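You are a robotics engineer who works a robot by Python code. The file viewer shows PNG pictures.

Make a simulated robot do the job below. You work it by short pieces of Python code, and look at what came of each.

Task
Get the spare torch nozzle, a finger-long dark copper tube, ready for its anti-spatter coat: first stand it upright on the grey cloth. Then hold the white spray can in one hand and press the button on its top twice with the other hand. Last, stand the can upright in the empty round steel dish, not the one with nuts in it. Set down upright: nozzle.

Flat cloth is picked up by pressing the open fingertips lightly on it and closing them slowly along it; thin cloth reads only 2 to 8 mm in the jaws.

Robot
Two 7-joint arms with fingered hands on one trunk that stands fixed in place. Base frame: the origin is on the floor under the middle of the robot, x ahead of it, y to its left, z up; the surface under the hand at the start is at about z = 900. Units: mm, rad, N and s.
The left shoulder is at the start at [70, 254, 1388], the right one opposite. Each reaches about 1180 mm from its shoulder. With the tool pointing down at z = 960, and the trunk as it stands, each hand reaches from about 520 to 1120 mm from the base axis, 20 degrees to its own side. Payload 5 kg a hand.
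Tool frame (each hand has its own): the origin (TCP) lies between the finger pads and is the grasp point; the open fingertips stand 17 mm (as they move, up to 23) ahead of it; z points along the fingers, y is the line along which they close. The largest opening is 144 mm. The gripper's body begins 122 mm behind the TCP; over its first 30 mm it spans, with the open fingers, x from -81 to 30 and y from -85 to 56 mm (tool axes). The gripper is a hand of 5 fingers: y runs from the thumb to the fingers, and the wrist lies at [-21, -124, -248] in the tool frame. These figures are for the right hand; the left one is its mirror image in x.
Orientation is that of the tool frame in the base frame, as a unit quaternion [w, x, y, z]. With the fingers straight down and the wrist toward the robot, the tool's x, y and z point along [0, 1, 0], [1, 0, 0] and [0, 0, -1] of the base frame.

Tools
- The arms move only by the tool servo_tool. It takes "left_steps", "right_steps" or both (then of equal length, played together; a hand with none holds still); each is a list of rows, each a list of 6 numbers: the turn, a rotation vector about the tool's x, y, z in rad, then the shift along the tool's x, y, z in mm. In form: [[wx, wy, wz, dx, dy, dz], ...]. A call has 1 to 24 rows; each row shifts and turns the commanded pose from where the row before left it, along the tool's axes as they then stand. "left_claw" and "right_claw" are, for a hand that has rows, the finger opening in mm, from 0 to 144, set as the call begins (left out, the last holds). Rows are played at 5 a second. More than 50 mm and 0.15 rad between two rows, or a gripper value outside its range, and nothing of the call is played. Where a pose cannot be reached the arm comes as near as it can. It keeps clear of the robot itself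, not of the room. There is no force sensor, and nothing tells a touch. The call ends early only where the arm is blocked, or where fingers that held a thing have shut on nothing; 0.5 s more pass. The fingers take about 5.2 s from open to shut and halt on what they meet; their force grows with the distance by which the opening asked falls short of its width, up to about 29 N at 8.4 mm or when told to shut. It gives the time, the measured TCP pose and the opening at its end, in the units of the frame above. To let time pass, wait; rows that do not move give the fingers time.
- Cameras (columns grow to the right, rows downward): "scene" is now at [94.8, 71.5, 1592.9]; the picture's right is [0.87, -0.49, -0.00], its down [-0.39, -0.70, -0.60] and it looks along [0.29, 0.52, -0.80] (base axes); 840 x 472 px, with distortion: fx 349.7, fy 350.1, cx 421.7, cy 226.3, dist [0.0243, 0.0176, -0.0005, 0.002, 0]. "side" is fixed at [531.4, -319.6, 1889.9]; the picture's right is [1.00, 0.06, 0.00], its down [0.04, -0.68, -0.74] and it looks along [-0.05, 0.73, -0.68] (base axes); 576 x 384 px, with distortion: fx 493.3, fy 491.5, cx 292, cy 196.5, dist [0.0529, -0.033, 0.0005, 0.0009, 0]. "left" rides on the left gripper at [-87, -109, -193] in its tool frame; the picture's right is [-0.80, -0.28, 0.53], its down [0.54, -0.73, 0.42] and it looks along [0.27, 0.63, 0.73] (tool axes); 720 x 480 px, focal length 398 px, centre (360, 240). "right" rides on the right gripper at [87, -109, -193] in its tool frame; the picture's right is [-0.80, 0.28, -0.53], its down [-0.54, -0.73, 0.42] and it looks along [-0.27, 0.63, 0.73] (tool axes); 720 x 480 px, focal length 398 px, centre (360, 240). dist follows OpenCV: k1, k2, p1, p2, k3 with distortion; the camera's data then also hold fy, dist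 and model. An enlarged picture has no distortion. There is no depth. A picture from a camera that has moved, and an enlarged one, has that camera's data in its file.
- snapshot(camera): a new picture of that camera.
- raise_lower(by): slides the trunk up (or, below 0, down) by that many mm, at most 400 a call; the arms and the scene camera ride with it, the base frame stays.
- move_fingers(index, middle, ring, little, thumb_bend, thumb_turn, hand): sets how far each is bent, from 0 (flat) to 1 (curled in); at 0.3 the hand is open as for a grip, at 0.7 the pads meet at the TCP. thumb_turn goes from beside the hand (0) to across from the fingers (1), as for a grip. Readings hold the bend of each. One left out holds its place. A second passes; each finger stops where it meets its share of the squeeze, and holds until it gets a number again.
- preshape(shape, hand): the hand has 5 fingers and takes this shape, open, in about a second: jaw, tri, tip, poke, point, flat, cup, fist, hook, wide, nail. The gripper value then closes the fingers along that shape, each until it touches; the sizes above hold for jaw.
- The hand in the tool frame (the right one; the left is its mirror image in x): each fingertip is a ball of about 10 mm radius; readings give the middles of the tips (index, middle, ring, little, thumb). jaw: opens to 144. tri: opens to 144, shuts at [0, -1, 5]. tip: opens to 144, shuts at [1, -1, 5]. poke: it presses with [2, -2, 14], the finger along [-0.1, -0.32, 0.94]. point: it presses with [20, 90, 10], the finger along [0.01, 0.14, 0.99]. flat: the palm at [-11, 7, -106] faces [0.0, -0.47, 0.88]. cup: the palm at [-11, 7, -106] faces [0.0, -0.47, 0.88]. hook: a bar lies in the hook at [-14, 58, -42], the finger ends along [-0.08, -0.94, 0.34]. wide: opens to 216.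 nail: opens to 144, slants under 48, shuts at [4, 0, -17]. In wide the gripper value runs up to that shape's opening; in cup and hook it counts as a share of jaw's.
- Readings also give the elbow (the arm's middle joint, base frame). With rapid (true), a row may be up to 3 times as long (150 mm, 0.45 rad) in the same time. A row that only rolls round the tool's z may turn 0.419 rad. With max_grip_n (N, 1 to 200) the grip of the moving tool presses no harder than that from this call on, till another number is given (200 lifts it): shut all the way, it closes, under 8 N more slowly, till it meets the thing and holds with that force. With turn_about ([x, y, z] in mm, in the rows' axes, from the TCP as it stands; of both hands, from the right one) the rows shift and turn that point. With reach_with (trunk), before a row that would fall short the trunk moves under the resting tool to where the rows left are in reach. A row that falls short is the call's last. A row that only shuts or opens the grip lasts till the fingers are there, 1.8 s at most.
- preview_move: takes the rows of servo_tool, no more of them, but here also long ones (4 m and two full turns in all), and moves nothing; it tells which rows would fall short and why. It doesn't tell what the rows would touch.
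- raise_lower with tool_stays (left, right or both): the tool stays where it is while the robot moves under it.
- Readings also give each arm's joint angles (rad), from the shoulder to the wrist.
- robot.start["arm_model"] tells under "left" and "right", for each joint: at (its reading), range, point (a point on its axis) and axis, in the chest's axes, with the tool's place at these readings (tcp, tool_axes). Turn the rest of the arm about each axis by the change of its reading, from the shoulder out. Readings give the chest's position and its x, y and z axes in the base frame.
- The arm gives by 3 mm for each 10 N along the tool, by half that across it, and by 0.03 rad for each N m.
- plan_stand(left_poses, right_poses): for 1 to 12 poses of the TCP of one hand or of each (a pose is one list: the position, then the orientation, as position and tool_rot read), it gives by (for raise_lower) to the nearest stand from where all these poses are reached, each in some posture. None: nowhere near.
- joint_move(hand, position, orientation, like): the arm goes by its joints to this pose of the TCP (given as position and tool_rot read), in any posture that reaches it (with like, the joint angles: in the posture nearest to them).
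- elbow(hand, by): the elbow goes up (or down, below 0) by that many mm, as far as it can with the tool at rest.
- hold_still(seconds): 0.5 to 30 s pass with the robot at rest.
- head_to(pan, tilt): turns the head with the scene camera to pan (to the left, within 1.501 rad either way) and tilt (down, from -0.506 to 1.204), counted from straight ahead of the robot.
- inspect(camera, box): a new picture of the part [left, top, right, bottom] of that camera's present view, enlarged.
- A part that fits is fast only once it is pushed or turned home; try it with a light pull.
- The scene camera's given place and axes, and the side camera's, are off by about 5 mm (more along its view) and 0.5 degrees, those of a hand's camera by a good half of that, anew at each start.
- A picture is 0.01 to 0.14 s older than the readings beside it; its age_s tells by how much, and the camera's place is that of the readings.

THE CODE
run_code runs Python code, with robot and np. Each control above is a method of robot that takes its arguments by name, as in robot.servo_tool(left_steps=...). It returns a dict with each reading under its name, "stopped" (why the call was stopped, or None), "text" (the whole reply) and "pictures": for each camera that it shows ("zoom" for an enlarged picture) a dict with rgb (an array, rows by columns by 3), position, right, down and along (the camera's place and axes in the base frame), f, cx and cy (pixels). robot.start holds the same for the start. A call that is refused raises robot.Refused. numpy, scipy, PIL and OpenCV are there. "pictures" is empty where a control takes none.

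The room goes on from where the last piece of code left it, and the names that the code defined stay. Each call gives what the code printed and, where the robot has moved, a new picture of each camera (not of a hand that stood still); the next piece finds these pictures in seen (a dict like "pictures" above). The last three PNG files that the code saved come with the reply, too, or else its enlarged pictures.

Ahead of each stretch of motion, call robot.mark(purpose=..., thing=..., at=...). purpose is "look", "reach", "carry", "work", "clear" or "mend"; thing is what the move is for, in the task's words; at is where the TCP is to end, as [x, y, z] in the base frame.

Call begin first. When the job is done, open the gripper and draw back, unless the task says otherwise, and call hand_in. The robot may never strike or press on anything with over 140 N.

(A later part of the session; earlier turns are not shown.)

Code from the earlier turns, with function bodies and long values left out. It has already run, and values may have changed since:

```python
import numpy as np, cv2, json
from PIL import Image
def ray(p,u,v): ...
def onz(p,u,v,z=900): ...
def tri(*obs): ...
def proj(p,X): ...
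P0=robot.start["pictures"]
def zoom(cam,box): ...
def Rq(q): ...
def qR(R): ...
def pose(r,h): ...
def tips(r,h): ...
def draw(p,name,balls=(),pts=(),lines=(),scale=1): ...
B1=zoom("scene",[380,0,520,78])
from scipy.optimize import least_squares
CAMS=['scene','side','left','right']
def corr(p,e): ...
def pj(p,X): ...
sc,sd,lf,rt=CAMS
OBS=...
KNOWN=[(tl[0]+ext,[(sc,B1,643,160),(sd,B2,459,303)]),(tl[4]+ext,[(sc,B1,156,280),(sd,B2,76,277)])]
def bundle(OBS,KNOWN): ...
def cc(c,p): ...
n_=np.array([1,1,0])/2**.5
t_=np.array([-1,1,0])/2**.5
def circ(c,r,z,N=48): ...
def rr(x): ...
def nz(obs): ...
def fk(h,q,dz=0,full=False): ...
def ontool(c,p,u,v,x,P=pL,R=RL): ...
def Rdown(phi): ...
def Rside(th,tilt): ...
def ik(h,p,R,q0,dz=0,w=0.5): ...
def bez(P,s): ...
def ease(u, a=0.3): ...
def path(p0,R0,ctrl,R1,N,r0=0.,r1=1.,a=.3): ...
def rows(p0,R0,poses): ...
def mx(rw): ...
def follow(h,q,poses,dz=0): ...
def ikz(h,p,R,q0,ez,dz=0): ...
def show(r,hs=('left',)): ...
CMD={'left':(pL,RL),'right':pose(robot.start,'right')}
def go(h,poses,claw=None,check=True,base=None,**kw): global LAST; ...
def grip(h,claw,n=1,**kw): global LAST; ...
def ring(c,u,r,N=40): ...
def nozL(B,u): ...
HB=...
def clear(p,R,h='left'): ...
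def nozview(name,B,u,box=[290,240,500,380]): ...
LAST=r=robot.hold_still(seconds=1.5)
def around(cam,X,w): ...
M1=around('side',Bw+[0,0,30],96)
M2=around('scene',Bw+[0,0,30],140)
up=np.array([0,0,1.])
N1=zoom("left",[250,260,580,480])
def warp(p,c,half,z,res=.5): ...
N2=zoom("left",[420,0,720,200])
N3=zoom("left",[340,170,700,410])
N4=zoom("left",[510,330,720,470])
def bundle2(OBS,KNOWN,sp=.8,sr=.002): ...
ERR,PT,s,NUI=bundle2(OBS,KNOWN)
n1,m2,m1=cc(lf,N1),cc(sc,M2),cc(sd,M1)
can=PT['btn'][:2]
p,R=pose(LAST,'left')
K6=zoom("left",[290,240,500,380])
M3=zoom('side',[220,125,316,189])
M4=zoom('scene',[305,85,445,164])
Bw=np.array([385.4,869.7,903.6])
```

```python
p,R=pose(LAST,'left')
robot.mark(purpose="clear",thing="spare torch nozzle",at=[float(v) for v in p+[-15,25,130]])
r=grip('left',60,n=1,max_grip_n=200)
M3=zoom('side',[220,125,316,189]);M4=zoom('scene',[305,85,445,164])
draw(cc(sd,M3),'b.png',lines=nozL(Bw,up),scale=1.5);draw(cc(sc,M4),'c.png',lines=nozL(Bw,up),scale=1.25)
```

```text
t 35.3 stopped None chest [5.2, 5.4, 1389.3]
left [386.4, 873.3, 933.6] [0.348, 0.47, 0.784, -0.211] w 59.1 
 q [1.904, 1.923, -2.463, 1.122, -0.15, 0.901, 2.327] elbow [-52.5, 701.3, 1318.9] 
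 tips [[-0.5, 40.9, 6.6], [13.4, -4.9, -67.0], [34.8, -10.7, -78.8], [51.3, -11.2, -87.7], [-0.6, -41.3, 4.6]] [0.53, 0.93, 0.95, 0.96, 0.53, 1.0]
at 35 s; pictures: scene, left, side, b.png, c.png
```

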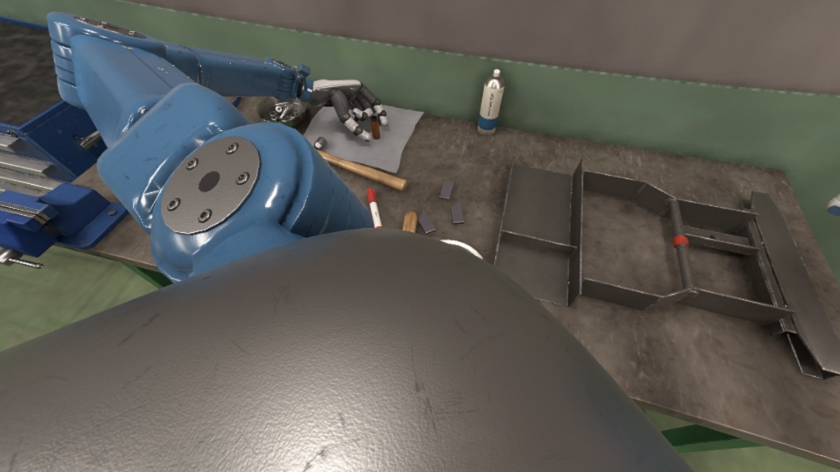

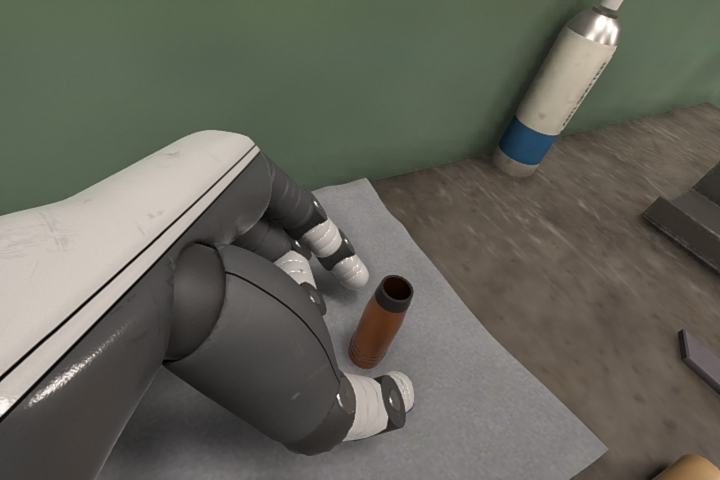

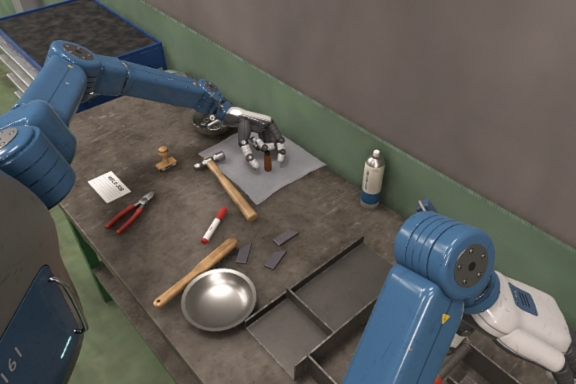

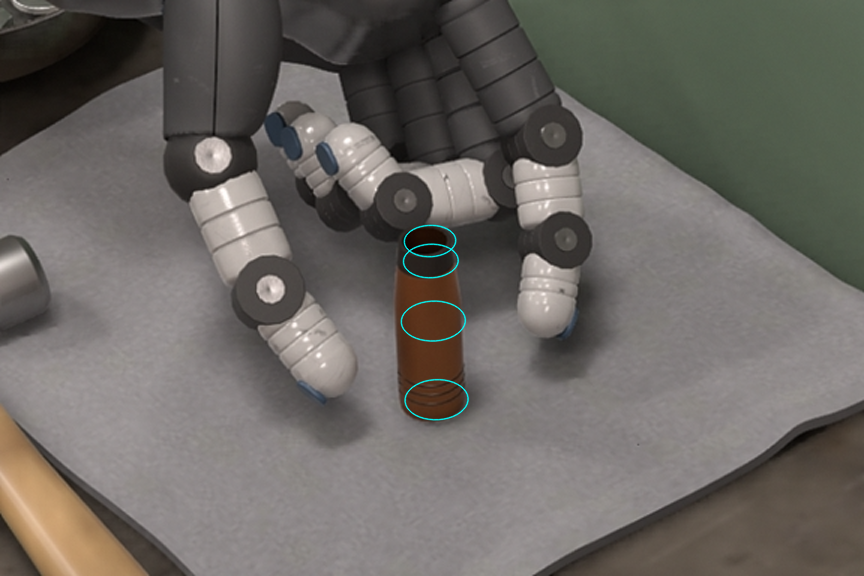

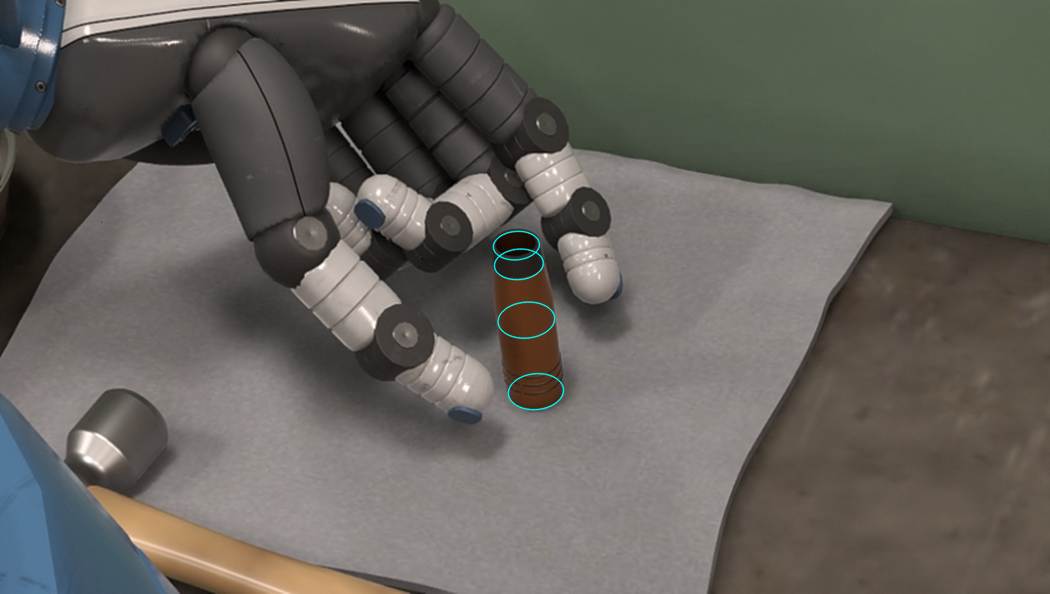

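```python
NZ=np.array([384.5,869.0])
def spath(p0,ctrl,th,ti,N,thr=(0,1),tir=(0,1),a=.3):
    ps=path(p0,np.eye(3),ctrl,np.eye(3),N,a=a);out=[]
    for k,(pp,_) in enumerate(ps):
        u=(k+1)/N;f=lambda r:ease(np.clip((u-r[0])/(r[1]-r[0]),0,1),a)
        out.append((pp,Rside(th[0]+(th[1]-th[0])*f(thr),ti[0]+(ti[1]-ti[0])*f(tir))))
    return out
def emul(h,q,ps,every=4,dz=0):
    for i,(a,b) in enumerate(ps):
        q,e=ik(h,a,b,q,dz)
        if i%every==every-1 or i==len(ps)-1: print('   ',a.round(),q,round(e),fk(h,q,dz,True)[2][3].round())
    return q
p,R=pose(LAST,'left');qn=np.array(LAST['left_joint angles'])
cg=np.r_[can,1022.]
for tilt in (5,12):
  for tir in((0.1,.45),(0.1,.9)):
    pc=cg-75*n_+[0,0,10]
    ps=spath(p,[p+[-25,40,110],[430,760,1120],pc-70*n_+[0,0,40],pc],(-62,45),(42,tilt),24,thr=(.2,.97),tir=tir,a=.25)
    ps2=[(cg,Rside(45,tilt)),(cg-50*n_+[0,0,20],Rside(45,tilt)),(np.array([480,450,1080.]),Rside(-40,tilt)),(np.array([320,361,1060.]),Rside(-70,tilt)),(np.array([320,361,1024.]),Rside(-70,tilt))]
    print(tilt,tir,mx(rows(p,R,ps)),robot.preview_move(left_steps=rows(p,R,ps[1::2]+ps2))['text'].split('\n')[0])
    q=emul('left',qn,ps);a0,b0=ps[-1]
    for a,b in ps2: q=emul('left',q,path(a0,b0,[a],b,10),10);a0,b0=a,b
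```

```text
5 (0.1, 0.45) (24, np.float64(0.15), np.float64(22.4)) every row is in reach
    [382. 879. 976.] [ 1.891  1.92  -2.411  1.078 -0.13   0.998  2.382] 0 [ -52.  701. 1320.]
    [ 408.  835. 1043.] [ 1.933  2.08  -2.344  1.302  0.044  0.892  2.529] 0 [-113.  675. 1292.]
    [ 462.  770. 1072.] [ 2.193  2.459 -2.348  1.841  0.125  0.168  2.394] 0 [-197.  568. 1166.]
    [ 528.  711. 1074.] [ 2.449  2.566 -2.566  2.158 -0.483 -0.655  2.776] 24 [-150.  525. 1076.]
    [ 604.  674. 1052.] [ 2.658  2.566 -2.566  2.223 -0.251 -1.069  2.493] 159 [ -81.  525. 1037.]
    [ 638.  684. 1032.] [ 2.754  2.566 -2.566  2.165 -0.227 -1.167  2.456] 213 [ -46.  525. 1024.]
    [ 691.  737. 1022.] [ 2.902  2.566 -2.566  1.976 -0.201 -1.046  2.358] 218 [   9.  525. 1010.]
    [ 656.  701. 1042.] [ 2.813  2.566 -2.566  2.116 -0.227 -1.143  2.418] 210 [ -24.  525. 1017.]
    [ 480.  450. 1080.] [ 2.183  2.566 -2.566  2.326  1.339 -0.067  0.959] 20 [-225.  525. 1145.]
    [ 320.  361. 1060.] [ 1.9    2.548 -2.562  2.266  2.792 -0.623 -0.6  ] 0 [-277.  532. 1239.]
    [ 320.  361. 1024.] [ 1.943  2.566 -2.566  2.217  2.682 -0.662 -0.518] 20 [-274.  525. 1222.]
5 (0.1, 0.9) (24, np.float64(0.13), np.float64(22.4)) every row is in reach
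    [382. 879. 976.] [ 1.824  1.932 -2.334  1.132 -0.187  0.937  2.394] 0 [ -60.  700. 1329.]
    [ 408.  835. 1043.] [ 1.691  2.081 -2.117  1.458 -0.188  0.681  2.606] 0 [-128.  677. 1346.]
    [ 462.  770. 1072.] [ 1.841  2.277 -2.196  1.956 -0.116 -0.073  2.693] 0 [-196.  628. 1293.]
    [ 528.  711. 1074.] [ 2.493  2.566 -2.566  2.204 -0.303 -0.792  2.514] 6 [-137.  525. 1066.]
    [ 604.  674. 1052.] [ 2.663  2.566 -2.566  2.225 -0.24  -1.082  2.477] 158 [ -79.  525. 1036.]
    [ 638.  684. 1032.] [ 2.754  2.566 -2.566  2.165 -0.227 -1.167  2.456] 213 [ -46.  525. 1024.]
    [ 691.  737. 1022.] [ 2.902  2.566 -2.566  1.976 -0.201 -1.046  2.358] 218 [   9.  525. 1010.]
    [ 656.  701. 1042.] [ 2.813  2.566 -2.566  2.116 -0.227 -1.143  2.418] 210 [ -24.  525. 1017.]
    [ 480.  450. 1080.] [ 2.183  2.566 -2.566  2.326  1.339 -0.067  0.959] 20 [-225.  525. 1145.]
    [ 320.  361. 1060.] [ 1.9    2.548 -2.562  2.266  2.792 -0.623 -0.6  ] 0 [-277.  532. 1239.]
    [ 320.  361. 1024.] [ 1.943  2.566 -2.566  2.217  2.682 -0.662 -0.518] 20 [-274.  525. 1222.]
12 (0.1, 0.45) (24, np.float64(0.14), np.float64(22.4)) every row is in reach
    [382. 879. 976.] [ 1.874  1.923 -2.392  1.091 -0.143  0.983  2.385] 0 [ -54.  701. 1322.]
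    [ 408.  835. 1043.] [ 1.863  2.08  -2.277  1.347 -0.018  0.831  2.542] 0 [-119.  675. 1308.]
    [ 462.  770. 1072.] [ 2.088  2.4   -2.304  1.888  0.049  0.074  2.475] 0 [-202.  589. 1206.]
    [ 528.  711. 1074.] [ 2.481  2.566 -2.566  2.194 -0.34  -0.758  2.571] 10 [-140.  525. 1069.]
    [ 604.  674. 1052.] [ 2.703  2.566 -2.566  2.236 -0.175 -1.169  2.384] 148 [ -65.  525. 1030.]
    [ 638.  684. 1032.] [ 2.799  2.566 -2.566  2.171 -0.159 -1.264  2.369] 202 [ -30.  525. 1019.]
    [ 691.  737. 1022.] [ 2.943  2.566 -2.566  1.982 -0.139 -1.148  2.271] 208 [  24.  525. 1008.]
    [ 656.  701. 1042.] [ 2.858  2.566 -2.566  2.122 -0.161 -1.242  2.33 ] 200 [  -8.  525. 1014.]
    [ 480.  450. 1080.] [ 2.193  2.566 -2.566  2.371  0.646 -0.173  1.587] 5 [-223.  525. 1142.]
    [ 320.  361. 1060.] [ 1.368  2.119 -2.424  2.325  0.649  0.602  1.549] 0 [-154.  665. 1408.]
    [ 320.  361. 1024.] [ 1.464  2.071 -2.559  2.259  0.672  0.628  1.487] 0 [-139.  674. 1381.]
12 (0.1, 0.9) (24, np.float64(0.128), np.float64(22.4)) left hand would fall short: row 9, 10, 11, 12, 13, 14, 15 (row 9: joint 5 at its end (1 is at the shoulder); short by 19.0 mm and 0.105 rad; another posture of the arm reaches the last pose; with reach_with the robot looks for a place from which the rows are in reach)
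    [382. 879. 976.] [ 1.821  1.932 -2.331  1.135 -0.19   0.934  2.395] 0 [ -60.  700. 1330.]
    [ 408.  835. 1043.] [ 1.664  2.081 -2.094  1.474 -0.214  0.66   2.618] 0 [-128.  677. 1352.]
    [ 462.  770. 1072.] [ 1.739  2.236 -2.144  1.975 -0.136 -0.116  2.741] 0 [-188.  640. 1325.]
    [ 528.  711. 1074.] [ 2.131  2.134 -2.566  2.23  -0.345 -1.035  3.002] 2 [-111.  660. 1239.]
    [ 604.  674. 1052.] [ 2.226  1.9   -2.566  2.269 -0.024 -1.476  3.002] 138 [ -17.  703. 1284.]
    [ 638.  684. 1032.] [ 2.251  1.808 -2.566  2.202  0.099 -1.553  3.002] 193 [  18.  713. 1308.]
    [ 691.  737. 1022.] [ 2.232  1.662 -2.566  2.021  0.217 -1.444  3.002] 203 [  70.  721. 1351.]
    [ 656.  701. 1042.] [ 2.261  1.761 -2.566  2.152  0.129 -1.538  3.002] 190 [  36.  717. 1321.]
    [ 480.  450. 1080.] [ 2.028  2.374 -2.566  2.376 -0.668 -0.18   3.002] 9 [-206.  592. 1219.]
    [ 320.  361. 1060.] [ 1.372  2.122 -2.426  2.325  0.643  0.6    1.555] 0 [-155.  665. 1407.]
    [ 320.  361. 1024.] [ 1.469  2.075 -2.561  2.259  0.666  0.625  1.494] 0 [-140.  673. 1380.]
at 35 s; pictures: scene, side
```

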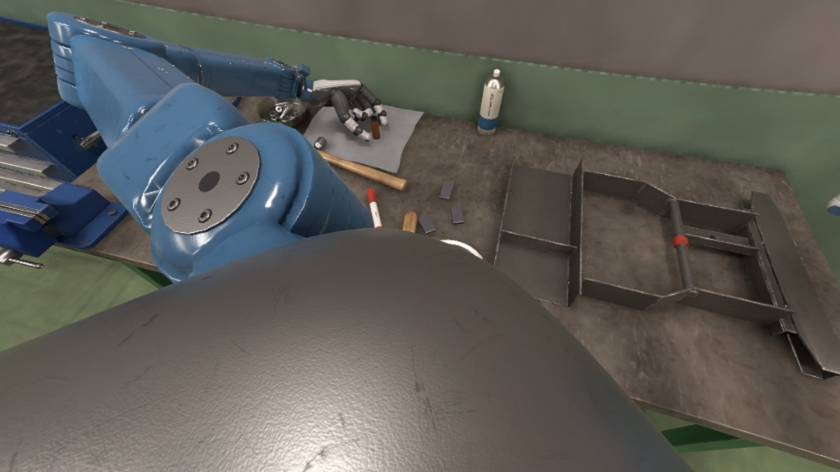

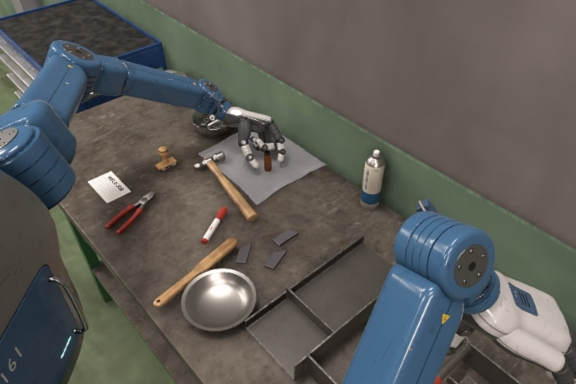

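```python
HB=np.vstack([HB,[[0,80,5,12],[0,-82,3,12],[62,-10,-75,14],[62,-15,-135,24],[38,0,-55,14],[14,0,-45,14]]])
def cnoz(p,R):
    X=p+HB[:,:3]@R.T
    return round((np.hypot(np.maximum(0,np.linalg.norm(X[:,:2]-NZ,axis=1)-11.3),np.maximum(0,X[:,2]-974))-HB[:,3])[1:].min())
TI=7
cg=np.r_[can,1026.]-2*n_;pc=cg-80*n_+[0,0,10]
ps=spath(p,[p+[-25,40,150],[410,770,1150],pc-80*n_+[0,0,50],pc],(-62,45),(42,TI),24,thr=(.2,.97),tir=(.12,.5),a=.25)
print(mx(rows(p,R,ps)),[(cnoz(a,b),)+clear(a,b) for a,b in ps])
ps2=[(cg,Rside(45,TI)),(cg-50*n_+[0,0,20],Rside(45,TI)),(np.array([480,450,1080.]),Rside(-40,TI)),(np.array([320,361,1060.]),Rside(-70,TI)),(np.array([320,361,1024.]),Rside(-70,TI))]
t=robot.preview_move(left_steps=rows(p,R,ps[1::2]+ps2))['text'].split('\n')[0];print(t)
if t.startswith('every') and min(cnoz(a,b) for a,b in ps)>=15:
    robot.mark(purpose="reach",thing="white spray can",at=[float(v) for v in cg])
    r=go('left',ps,claw=130)
```

```text
(24, np.float64(0.148), np.float64(24.2)) [(21, 52, 17, 252), (23, 51, 26, 254), (25, 51, 41, 257), (32, 51, 57, 258), (45, 53, 73, 257), (58, 55, 89, 253), (62, 58, 103, 247), (58, 61, 114, 239), (52, 64, 121, 230), (52, 68, 124, 219), (55, 73, 121, 207), (60, 78, 119, 195), (71, 83, 120, 182), (88, 88, 120, 164), (109, 93, 118, 147), (134, 97, 114, 131), (160, 101, 109, 115), (186, 103, 102, 100), (203, 104, 93, 85), (212, 102, 83, 71), (217, 98, 73, 58), (220, 93, 65, 47), (220, 86, 60, 40), (220, 83, 58, 37)]
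every row is in reach
rows (24, np.float64(0.148), np.float64(24.2))
t 46.3 stopped None chest [6.1, 3.9, 1388.0]
left [631.2, 676.2, 1037.1] [0.612, -0.285, 0.693, 0.252] w 128.8 
 q [0.248, 0.967, -0.641, 1.854, 2.644, 2.005, 0.103] elbow [166.3, 626.6, 1123.3] 
 tips [[-0.4, 74.1, 5.5], [13.4, -4.9, -67.0], [34.8, -10.7, -78.8], [51.0, -11.8, -88.2], [0.3, -75.7, 3.8]] [0.33, 0.93, 0.95, 0.96, 0.34, 0.98]
at 46 s; pictures: scene, left, side
```

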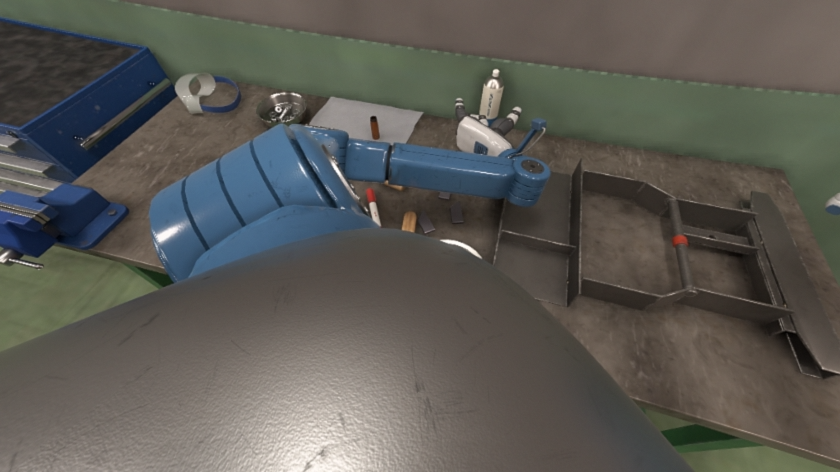

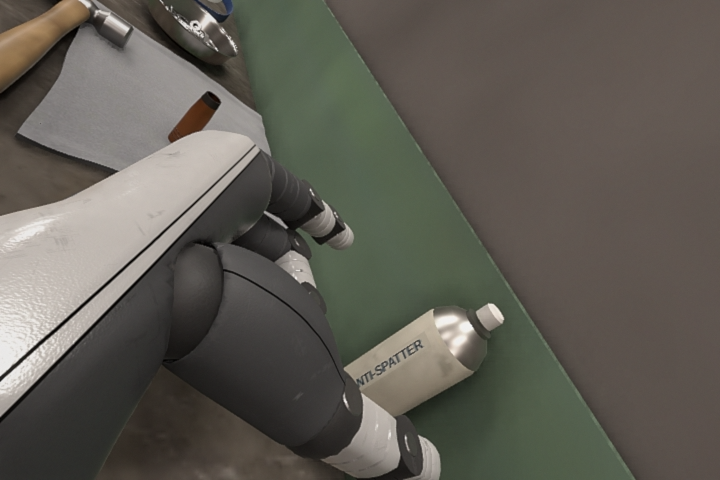

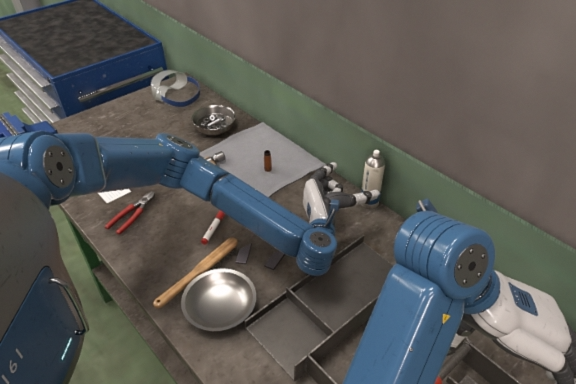

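```python
print(LAST['text'].split('\n')[-3:])
Q1=zoom("left",[330,280,570,440]);Q2=zoom('side',[320,140,416,204])
L=[circ(can,26,900.3),circ(can,26,1055),circ(can,7.5,1089.4),circ(can,26,1026)]
draw(cc(lf,Q1),'a.png',lines=L,scale=1.5);draw(cc(sd,Q2),'b.png',lines=L,balls=[(t,9) for t in tips(LAST,'left')[[0,4]]],scale=1.5)
a=P0['side']['rgb'].astype(float);b=seen['side']['rgb'].astype(float)
Image.fromarray(cv2.resize(((a+b)/2).astype(np.uint8),None,fx=2,fy=2,interpolation=cv2.INTER_CUBIC)).save('c.png')
print('wall',nz([(lf,seen['left'],325,0),(lf,seen['left'],635,479),(sc,B1,0,265),(sc,B1,839,383)]))
```

```text
['chest position: [6.1, 3.9, 1388.0]', 'chest axes: [[1.0, 0.0001, -0.0052], [-0.0001, 1.0, -0.0026], [0.0052, 0.0026, 1.0]]', 'head pan, tilt: [1.058, 0.925]']
wall (array([1032.349, 1103.759]), array([-1.897,  1.97 , -0.496,  0.419]))
at 46 s; pictures: a.png, b.png, c.png
```

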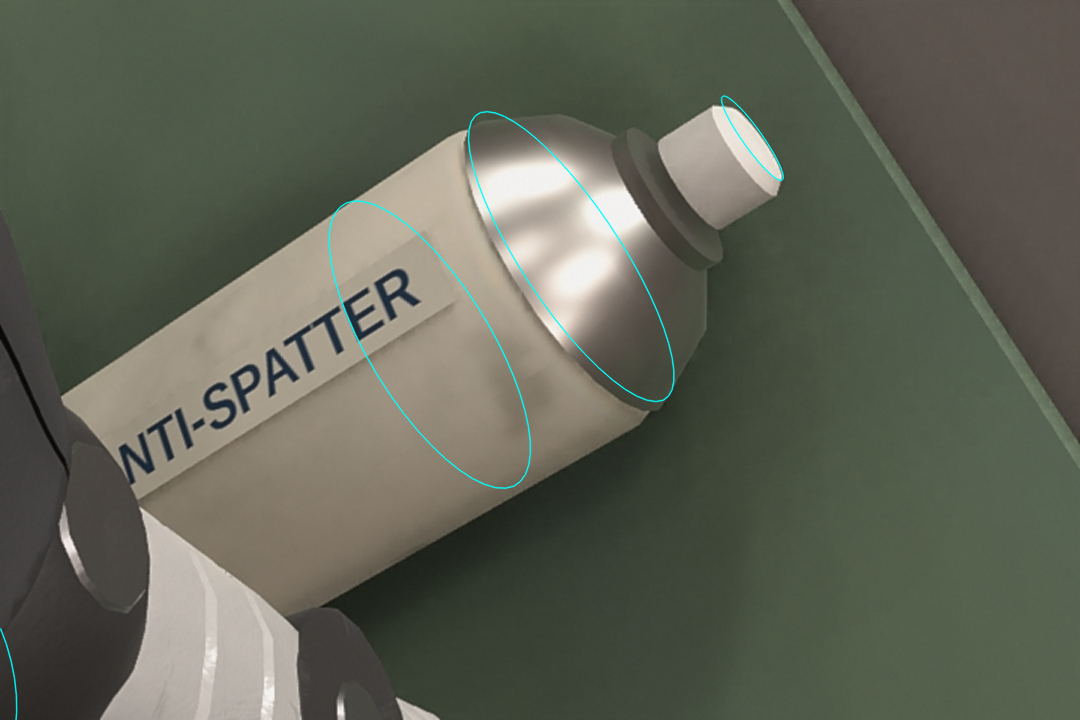

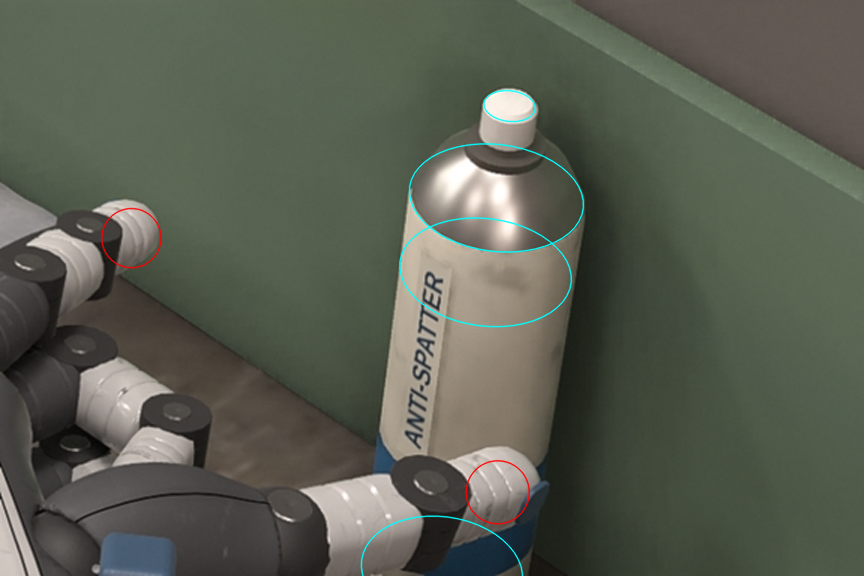

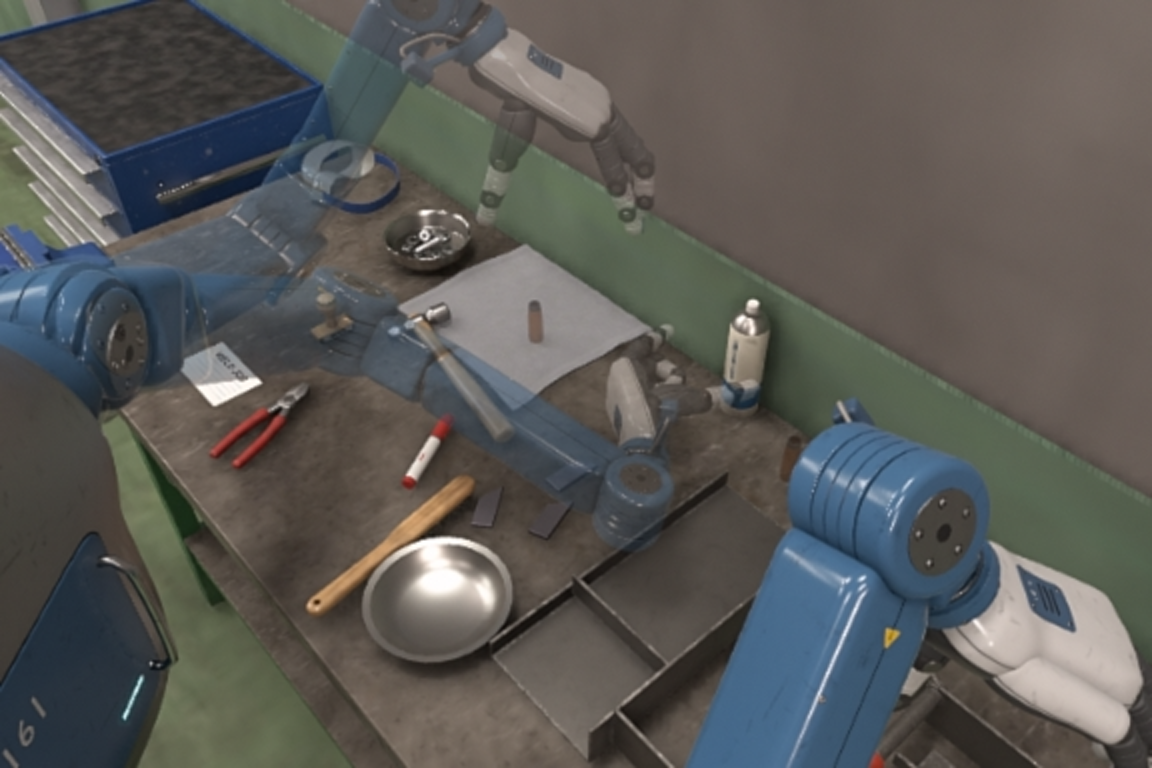

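```python
cg=np.r_[can,1026.]-1.5*n_-1.3*t_
base=CMD['left']
LAST=r=robot.preshape(shape="jaw",hand="left");show(r)
print(base[0])
p,R=pose(LAST,'left');pb=(p+base[0])/2
r=go('left',path(pb,base[1],[cg-30*n_+[0,0,2],cg],Rside(45,TI),11,a=.4),claw=76,base=(pb,base[1]))
print(cg)
Q1=zoom("left",[270,230,570,430]);Q2=zoom('side',[320,140,416,204]);Q3=zoom('scene',[420,62,560,141])
L=[circ(can,26,900.3),circ(can,26,1055),circ(can,7.5,1089.4),circ(can,26,1026)]
tl=tips(LAST,'left');print([((t-np.r_[can,0])@n_,(t-np.r_[can,0])@t_,t[2]) for t in tl])
for nm,c,Q in(('a',lf,Q1),('b',sd,Q2),('c',sc,Q3)): draw(cc(c,Q),nm+'.png',lines=L,balls=[(t,9) for t in tl],scale=1.3)
```

```text
t 47.2 stopped None chest [6.2, 4.1, 1387.9]
left [630.3, 678.0, 1036.7] [0.613, -0.284, 0.693, 0.253] w 140.4 
 q [0.248, 0.967, -0.642, 1.852, 2.642, 2.005, 0.105] elbow [166.3, 626.6, 1123.3] 
 tips [[-8.6, 81.2, 4.0], [15.8, 79.1, 5.9], [40.1, 72.2, 3.0], [62.2, 68.7, -21.1], [0.6, -82.3, 3.2]] [0.31, 0.32, 0.36, 0.39, 0.31, 0.97]
[ 633.469  678.627 1036.   ]
rows (11, np.float64(0.0), np.float64(10.6))
t 49.8 stopped None chest [7.4, 3.6, 1387.8]
left [690.0, 733.4, 1025.4] [0.612, -0.284, 0.694, 0.252] w 76.3 
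 q [0.197, 0.742, -0.309, 1.642, 2.424, 1.709, -0.094] elbow [174.1, 562.7, 1049.0] 
 tips [[-8.2, 48.3, 5.9], [16.3, 48.2, 6.2], [39.1, 48.6, 0.3], [60.2, 52.1, -16.8], [0.1, -48.6, 4.3]] [0.49, 0.49, 0.48, 0.49, 0.49, 1.0]
[ 691.31  734.63 1026.  ]
[(np.float64(3.8967753027498473), np.float64(46.99369281582561), np.float64(1032.9079900833717)), (np.float64(1.151247778380885), np.float64(46.964469260443956), np.float64(1008.5602751064639)), (np.float64(-7.531718693778196), np.float64(47.46931893153343), np.float64(986.6705236219686)), (np.float64(-27.096069622239334), np.float64(51.13973313435326), np.float64(967.8653585780835)), (np.float64(0.6359732409369879), np.float64(-49.86923594520943), np.float64(1024.6617665993563))]
at 50 s; pictures: scene, left, side, a.png, b.png, c.png
```

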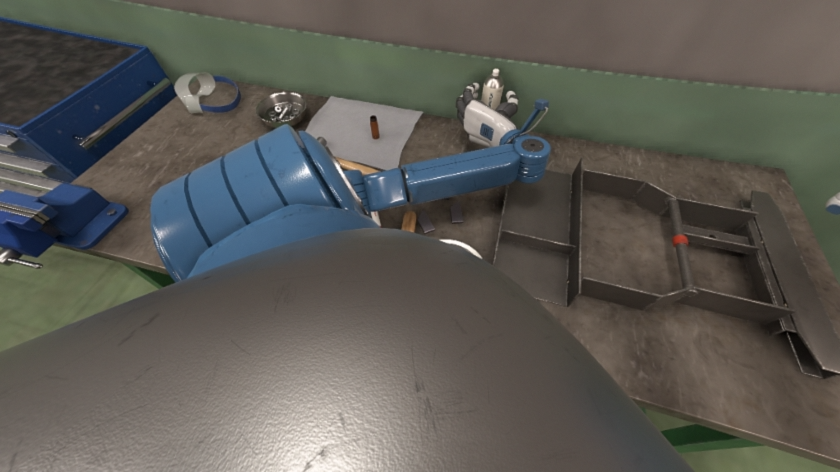

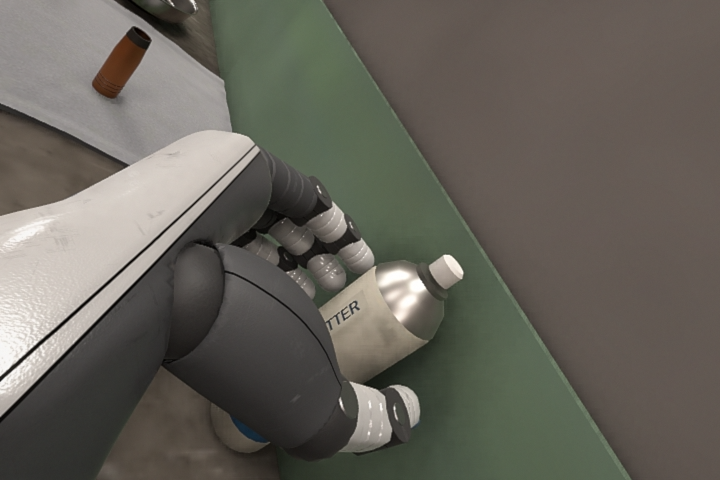

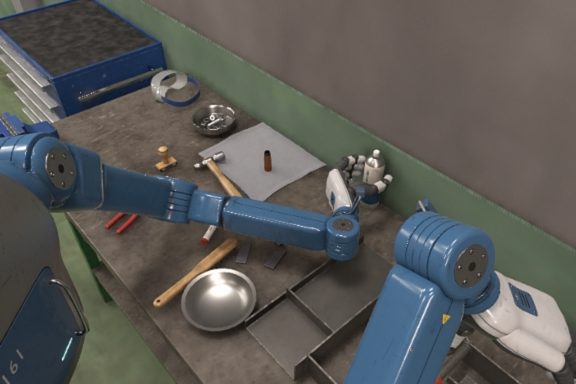

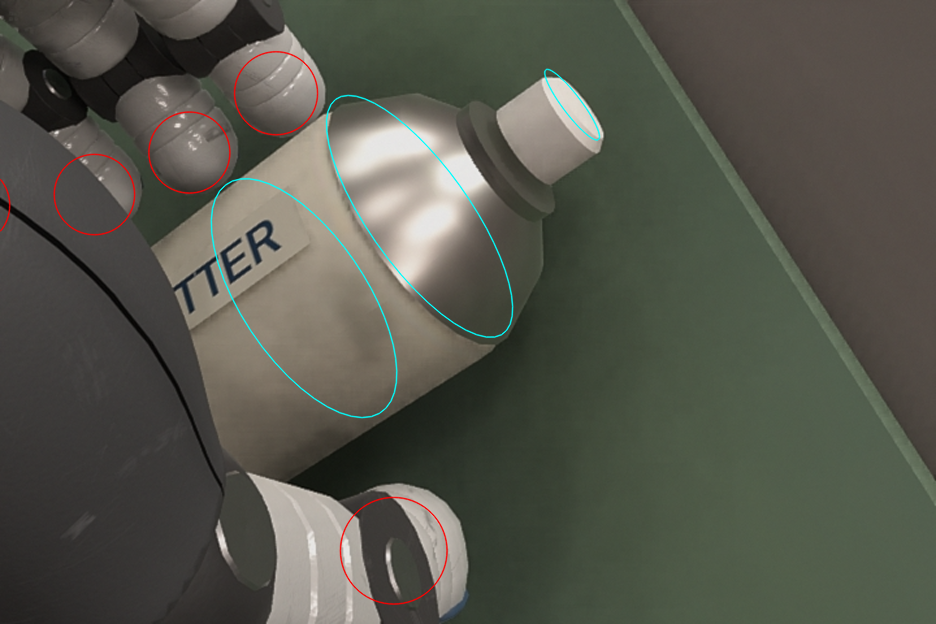

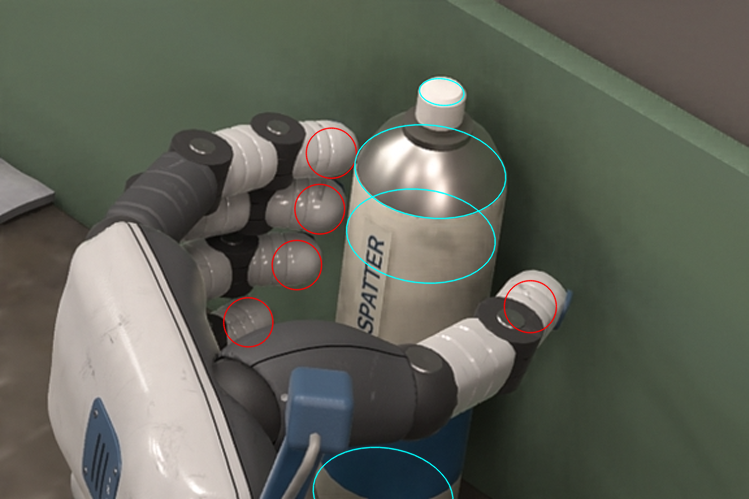

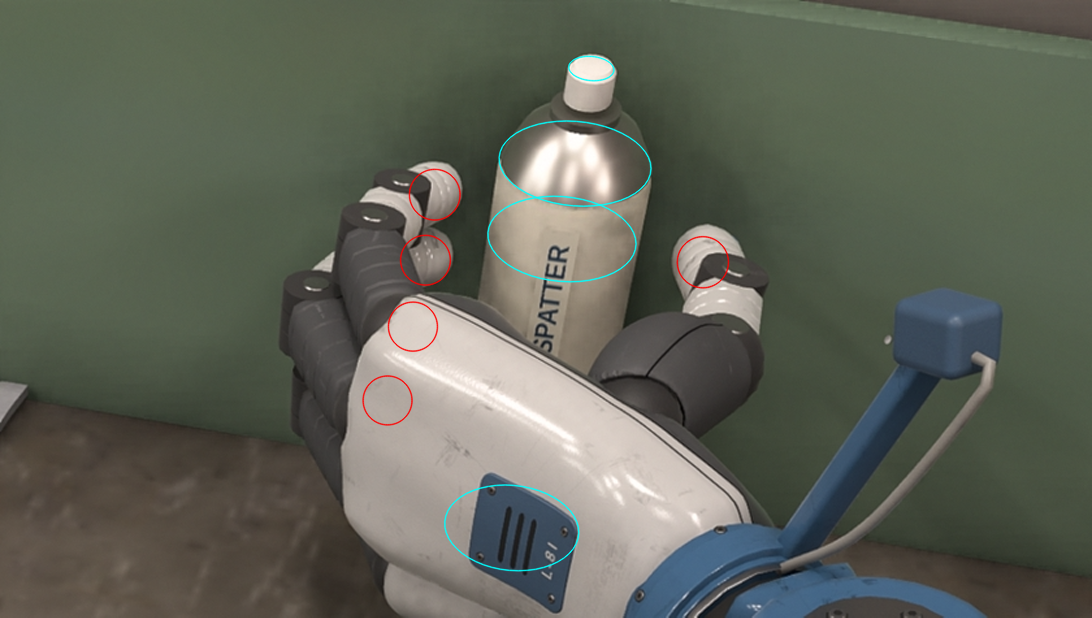

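```python
r=grip('left',41,n=7)
def canviews(c0,ax=up,boxes=None):
    global Q1,Q2,Q3
    Q1=zoom("left",[270,230,570,430]);Q2=around('side',c0+ax*130,96);Q3=around('scene',c0+ax*130,160)
    L=[ring(c0+ax*h,ax,r) for h,r in((0,26.3),(154.7,26.3),(189,7.5))]
    for nm,c,Q in(('a',lf,Q1),('b',sd,Q2),('c',sc,Q3)): draw(cc(c,Q),nm+'.png',lines=L,scale=1.3)
canviews(np.r_[can,900.3])
```

```text
t 52.3 stopped None chest [7.3, 3.7, 1387.9]
left [690.1, 733.8, 1025.9] [0.613, -0.284, 0.693, 0.251] w 47.0 
 q [0.197, 0.742, -0.309, 1.642, 2.424, 1.707, -0.093] elbow [172.1, 564.1, 1051.0] 
 tips [[-8.0, 33.0, 6.3], [16.2, 33.9, 6.3], [39.4, 31.8, 0.3], [61.5, 30.7, -18.1], [0.2, -34.9, 4.1]] [0.57, 0.57, 0.58, 0.6, 0.56, 1.0]
at 52 s; pictures: scene, left, side, a.png, b.png, c.png
```

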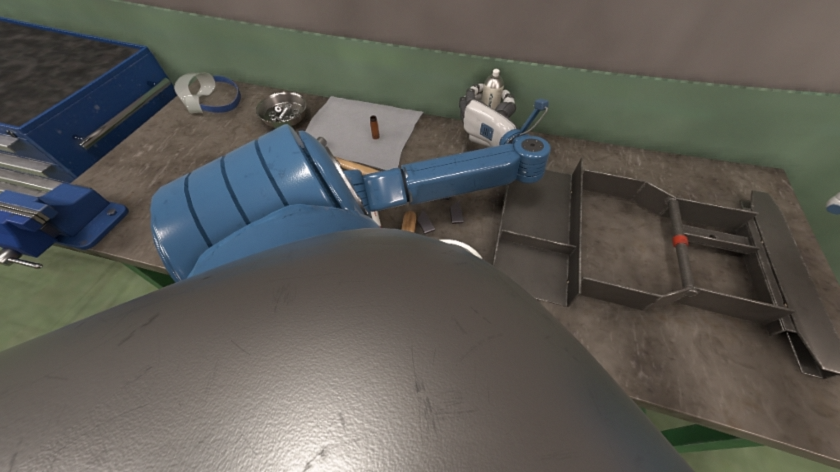

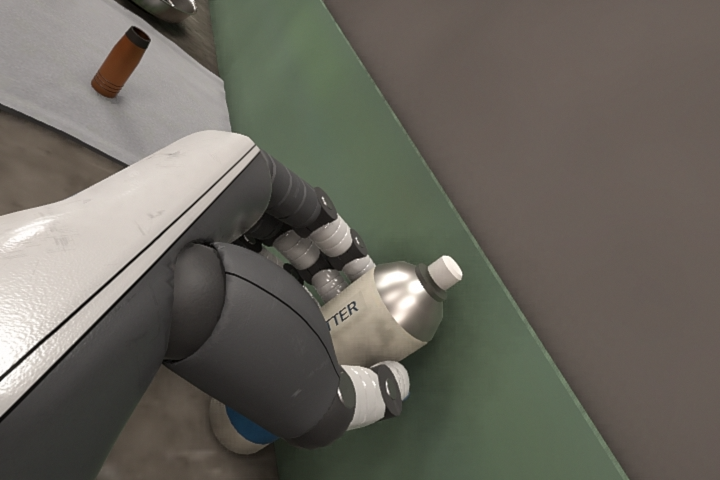

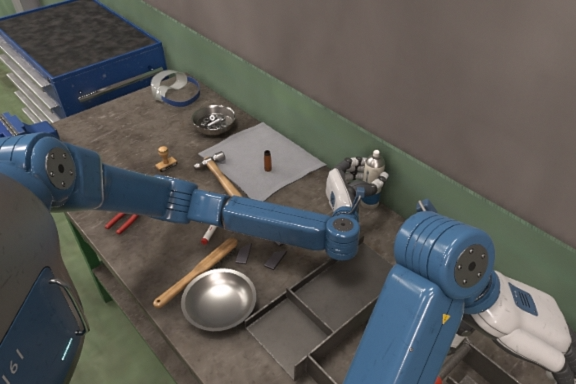

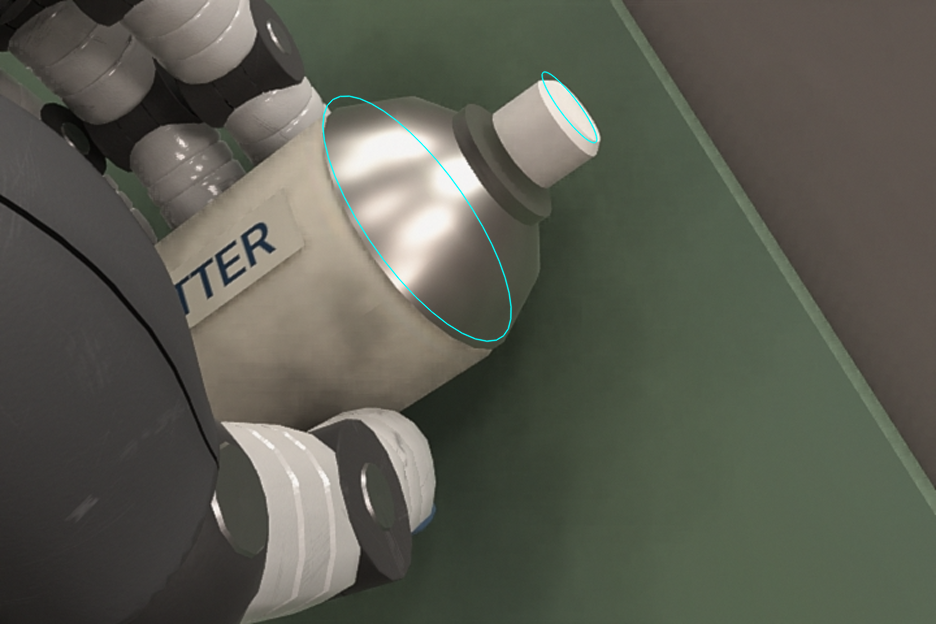

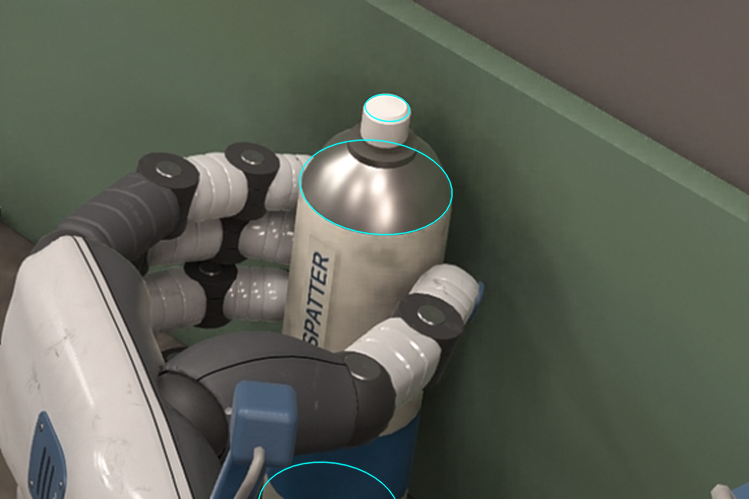

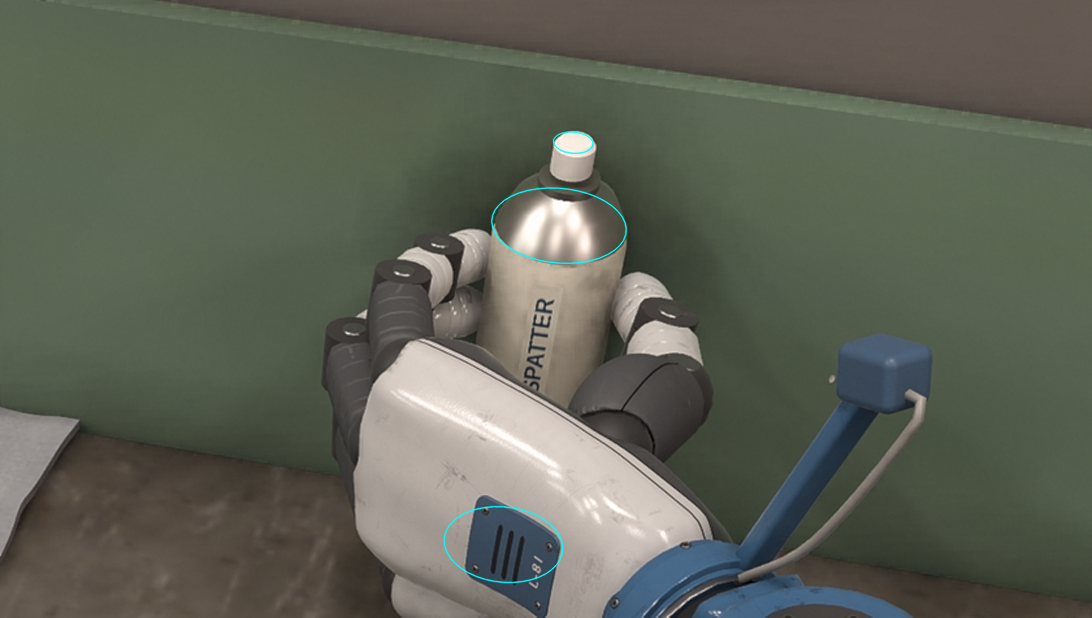

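```python
Pc,Rc=pose(LAST,'left');Ct=Rc.T@(np.r_[can,900.3]-Pc);At=Rc.T@up;Qgrip=Q1;print(Ct,At)
robot.mark(purpose="carry",thing="white spray can",at=[480,470,1100])
r=go('left',path(Pc,Rc,[Pc+[0,0,14]-3*n_,Pc+[0,0,18]-30*n_],Rc,6,a=.4),claw=37)
p,R=pose(LAST,'left');canviews(p+R@Ct,R@At)
```

```text
[124.3     1.092  18.257] [-0.993 -0.    -0.122]
rows (6, np.float64(0.0), np.float64(8.7))
t 53.9 stopped None chest [7.3, 3.8, 1387.9]
left [668.4, 713.0, 1046.1] [0.613, -0.285, 0.693, 0.251] w 45.5 
 q [0.126, 0.665, -0.187, 1.751, 2.332, 1.702, -0.204] elbow [152.7, 537.4, 1023.6] 
 tips [[-9.2, 32.7, 5.7], [15.9, 33.9, 4.7], [39.4, 31.8, 0.3], [61.5, 30.7, -18.1], [0.7, -33.7, 3.8]] [0.57, 0.57, 0.58, 0.6, 0.56, 1.0]
at 54 s; pictures: scene, left, side, a.png, b.png, c.png
```

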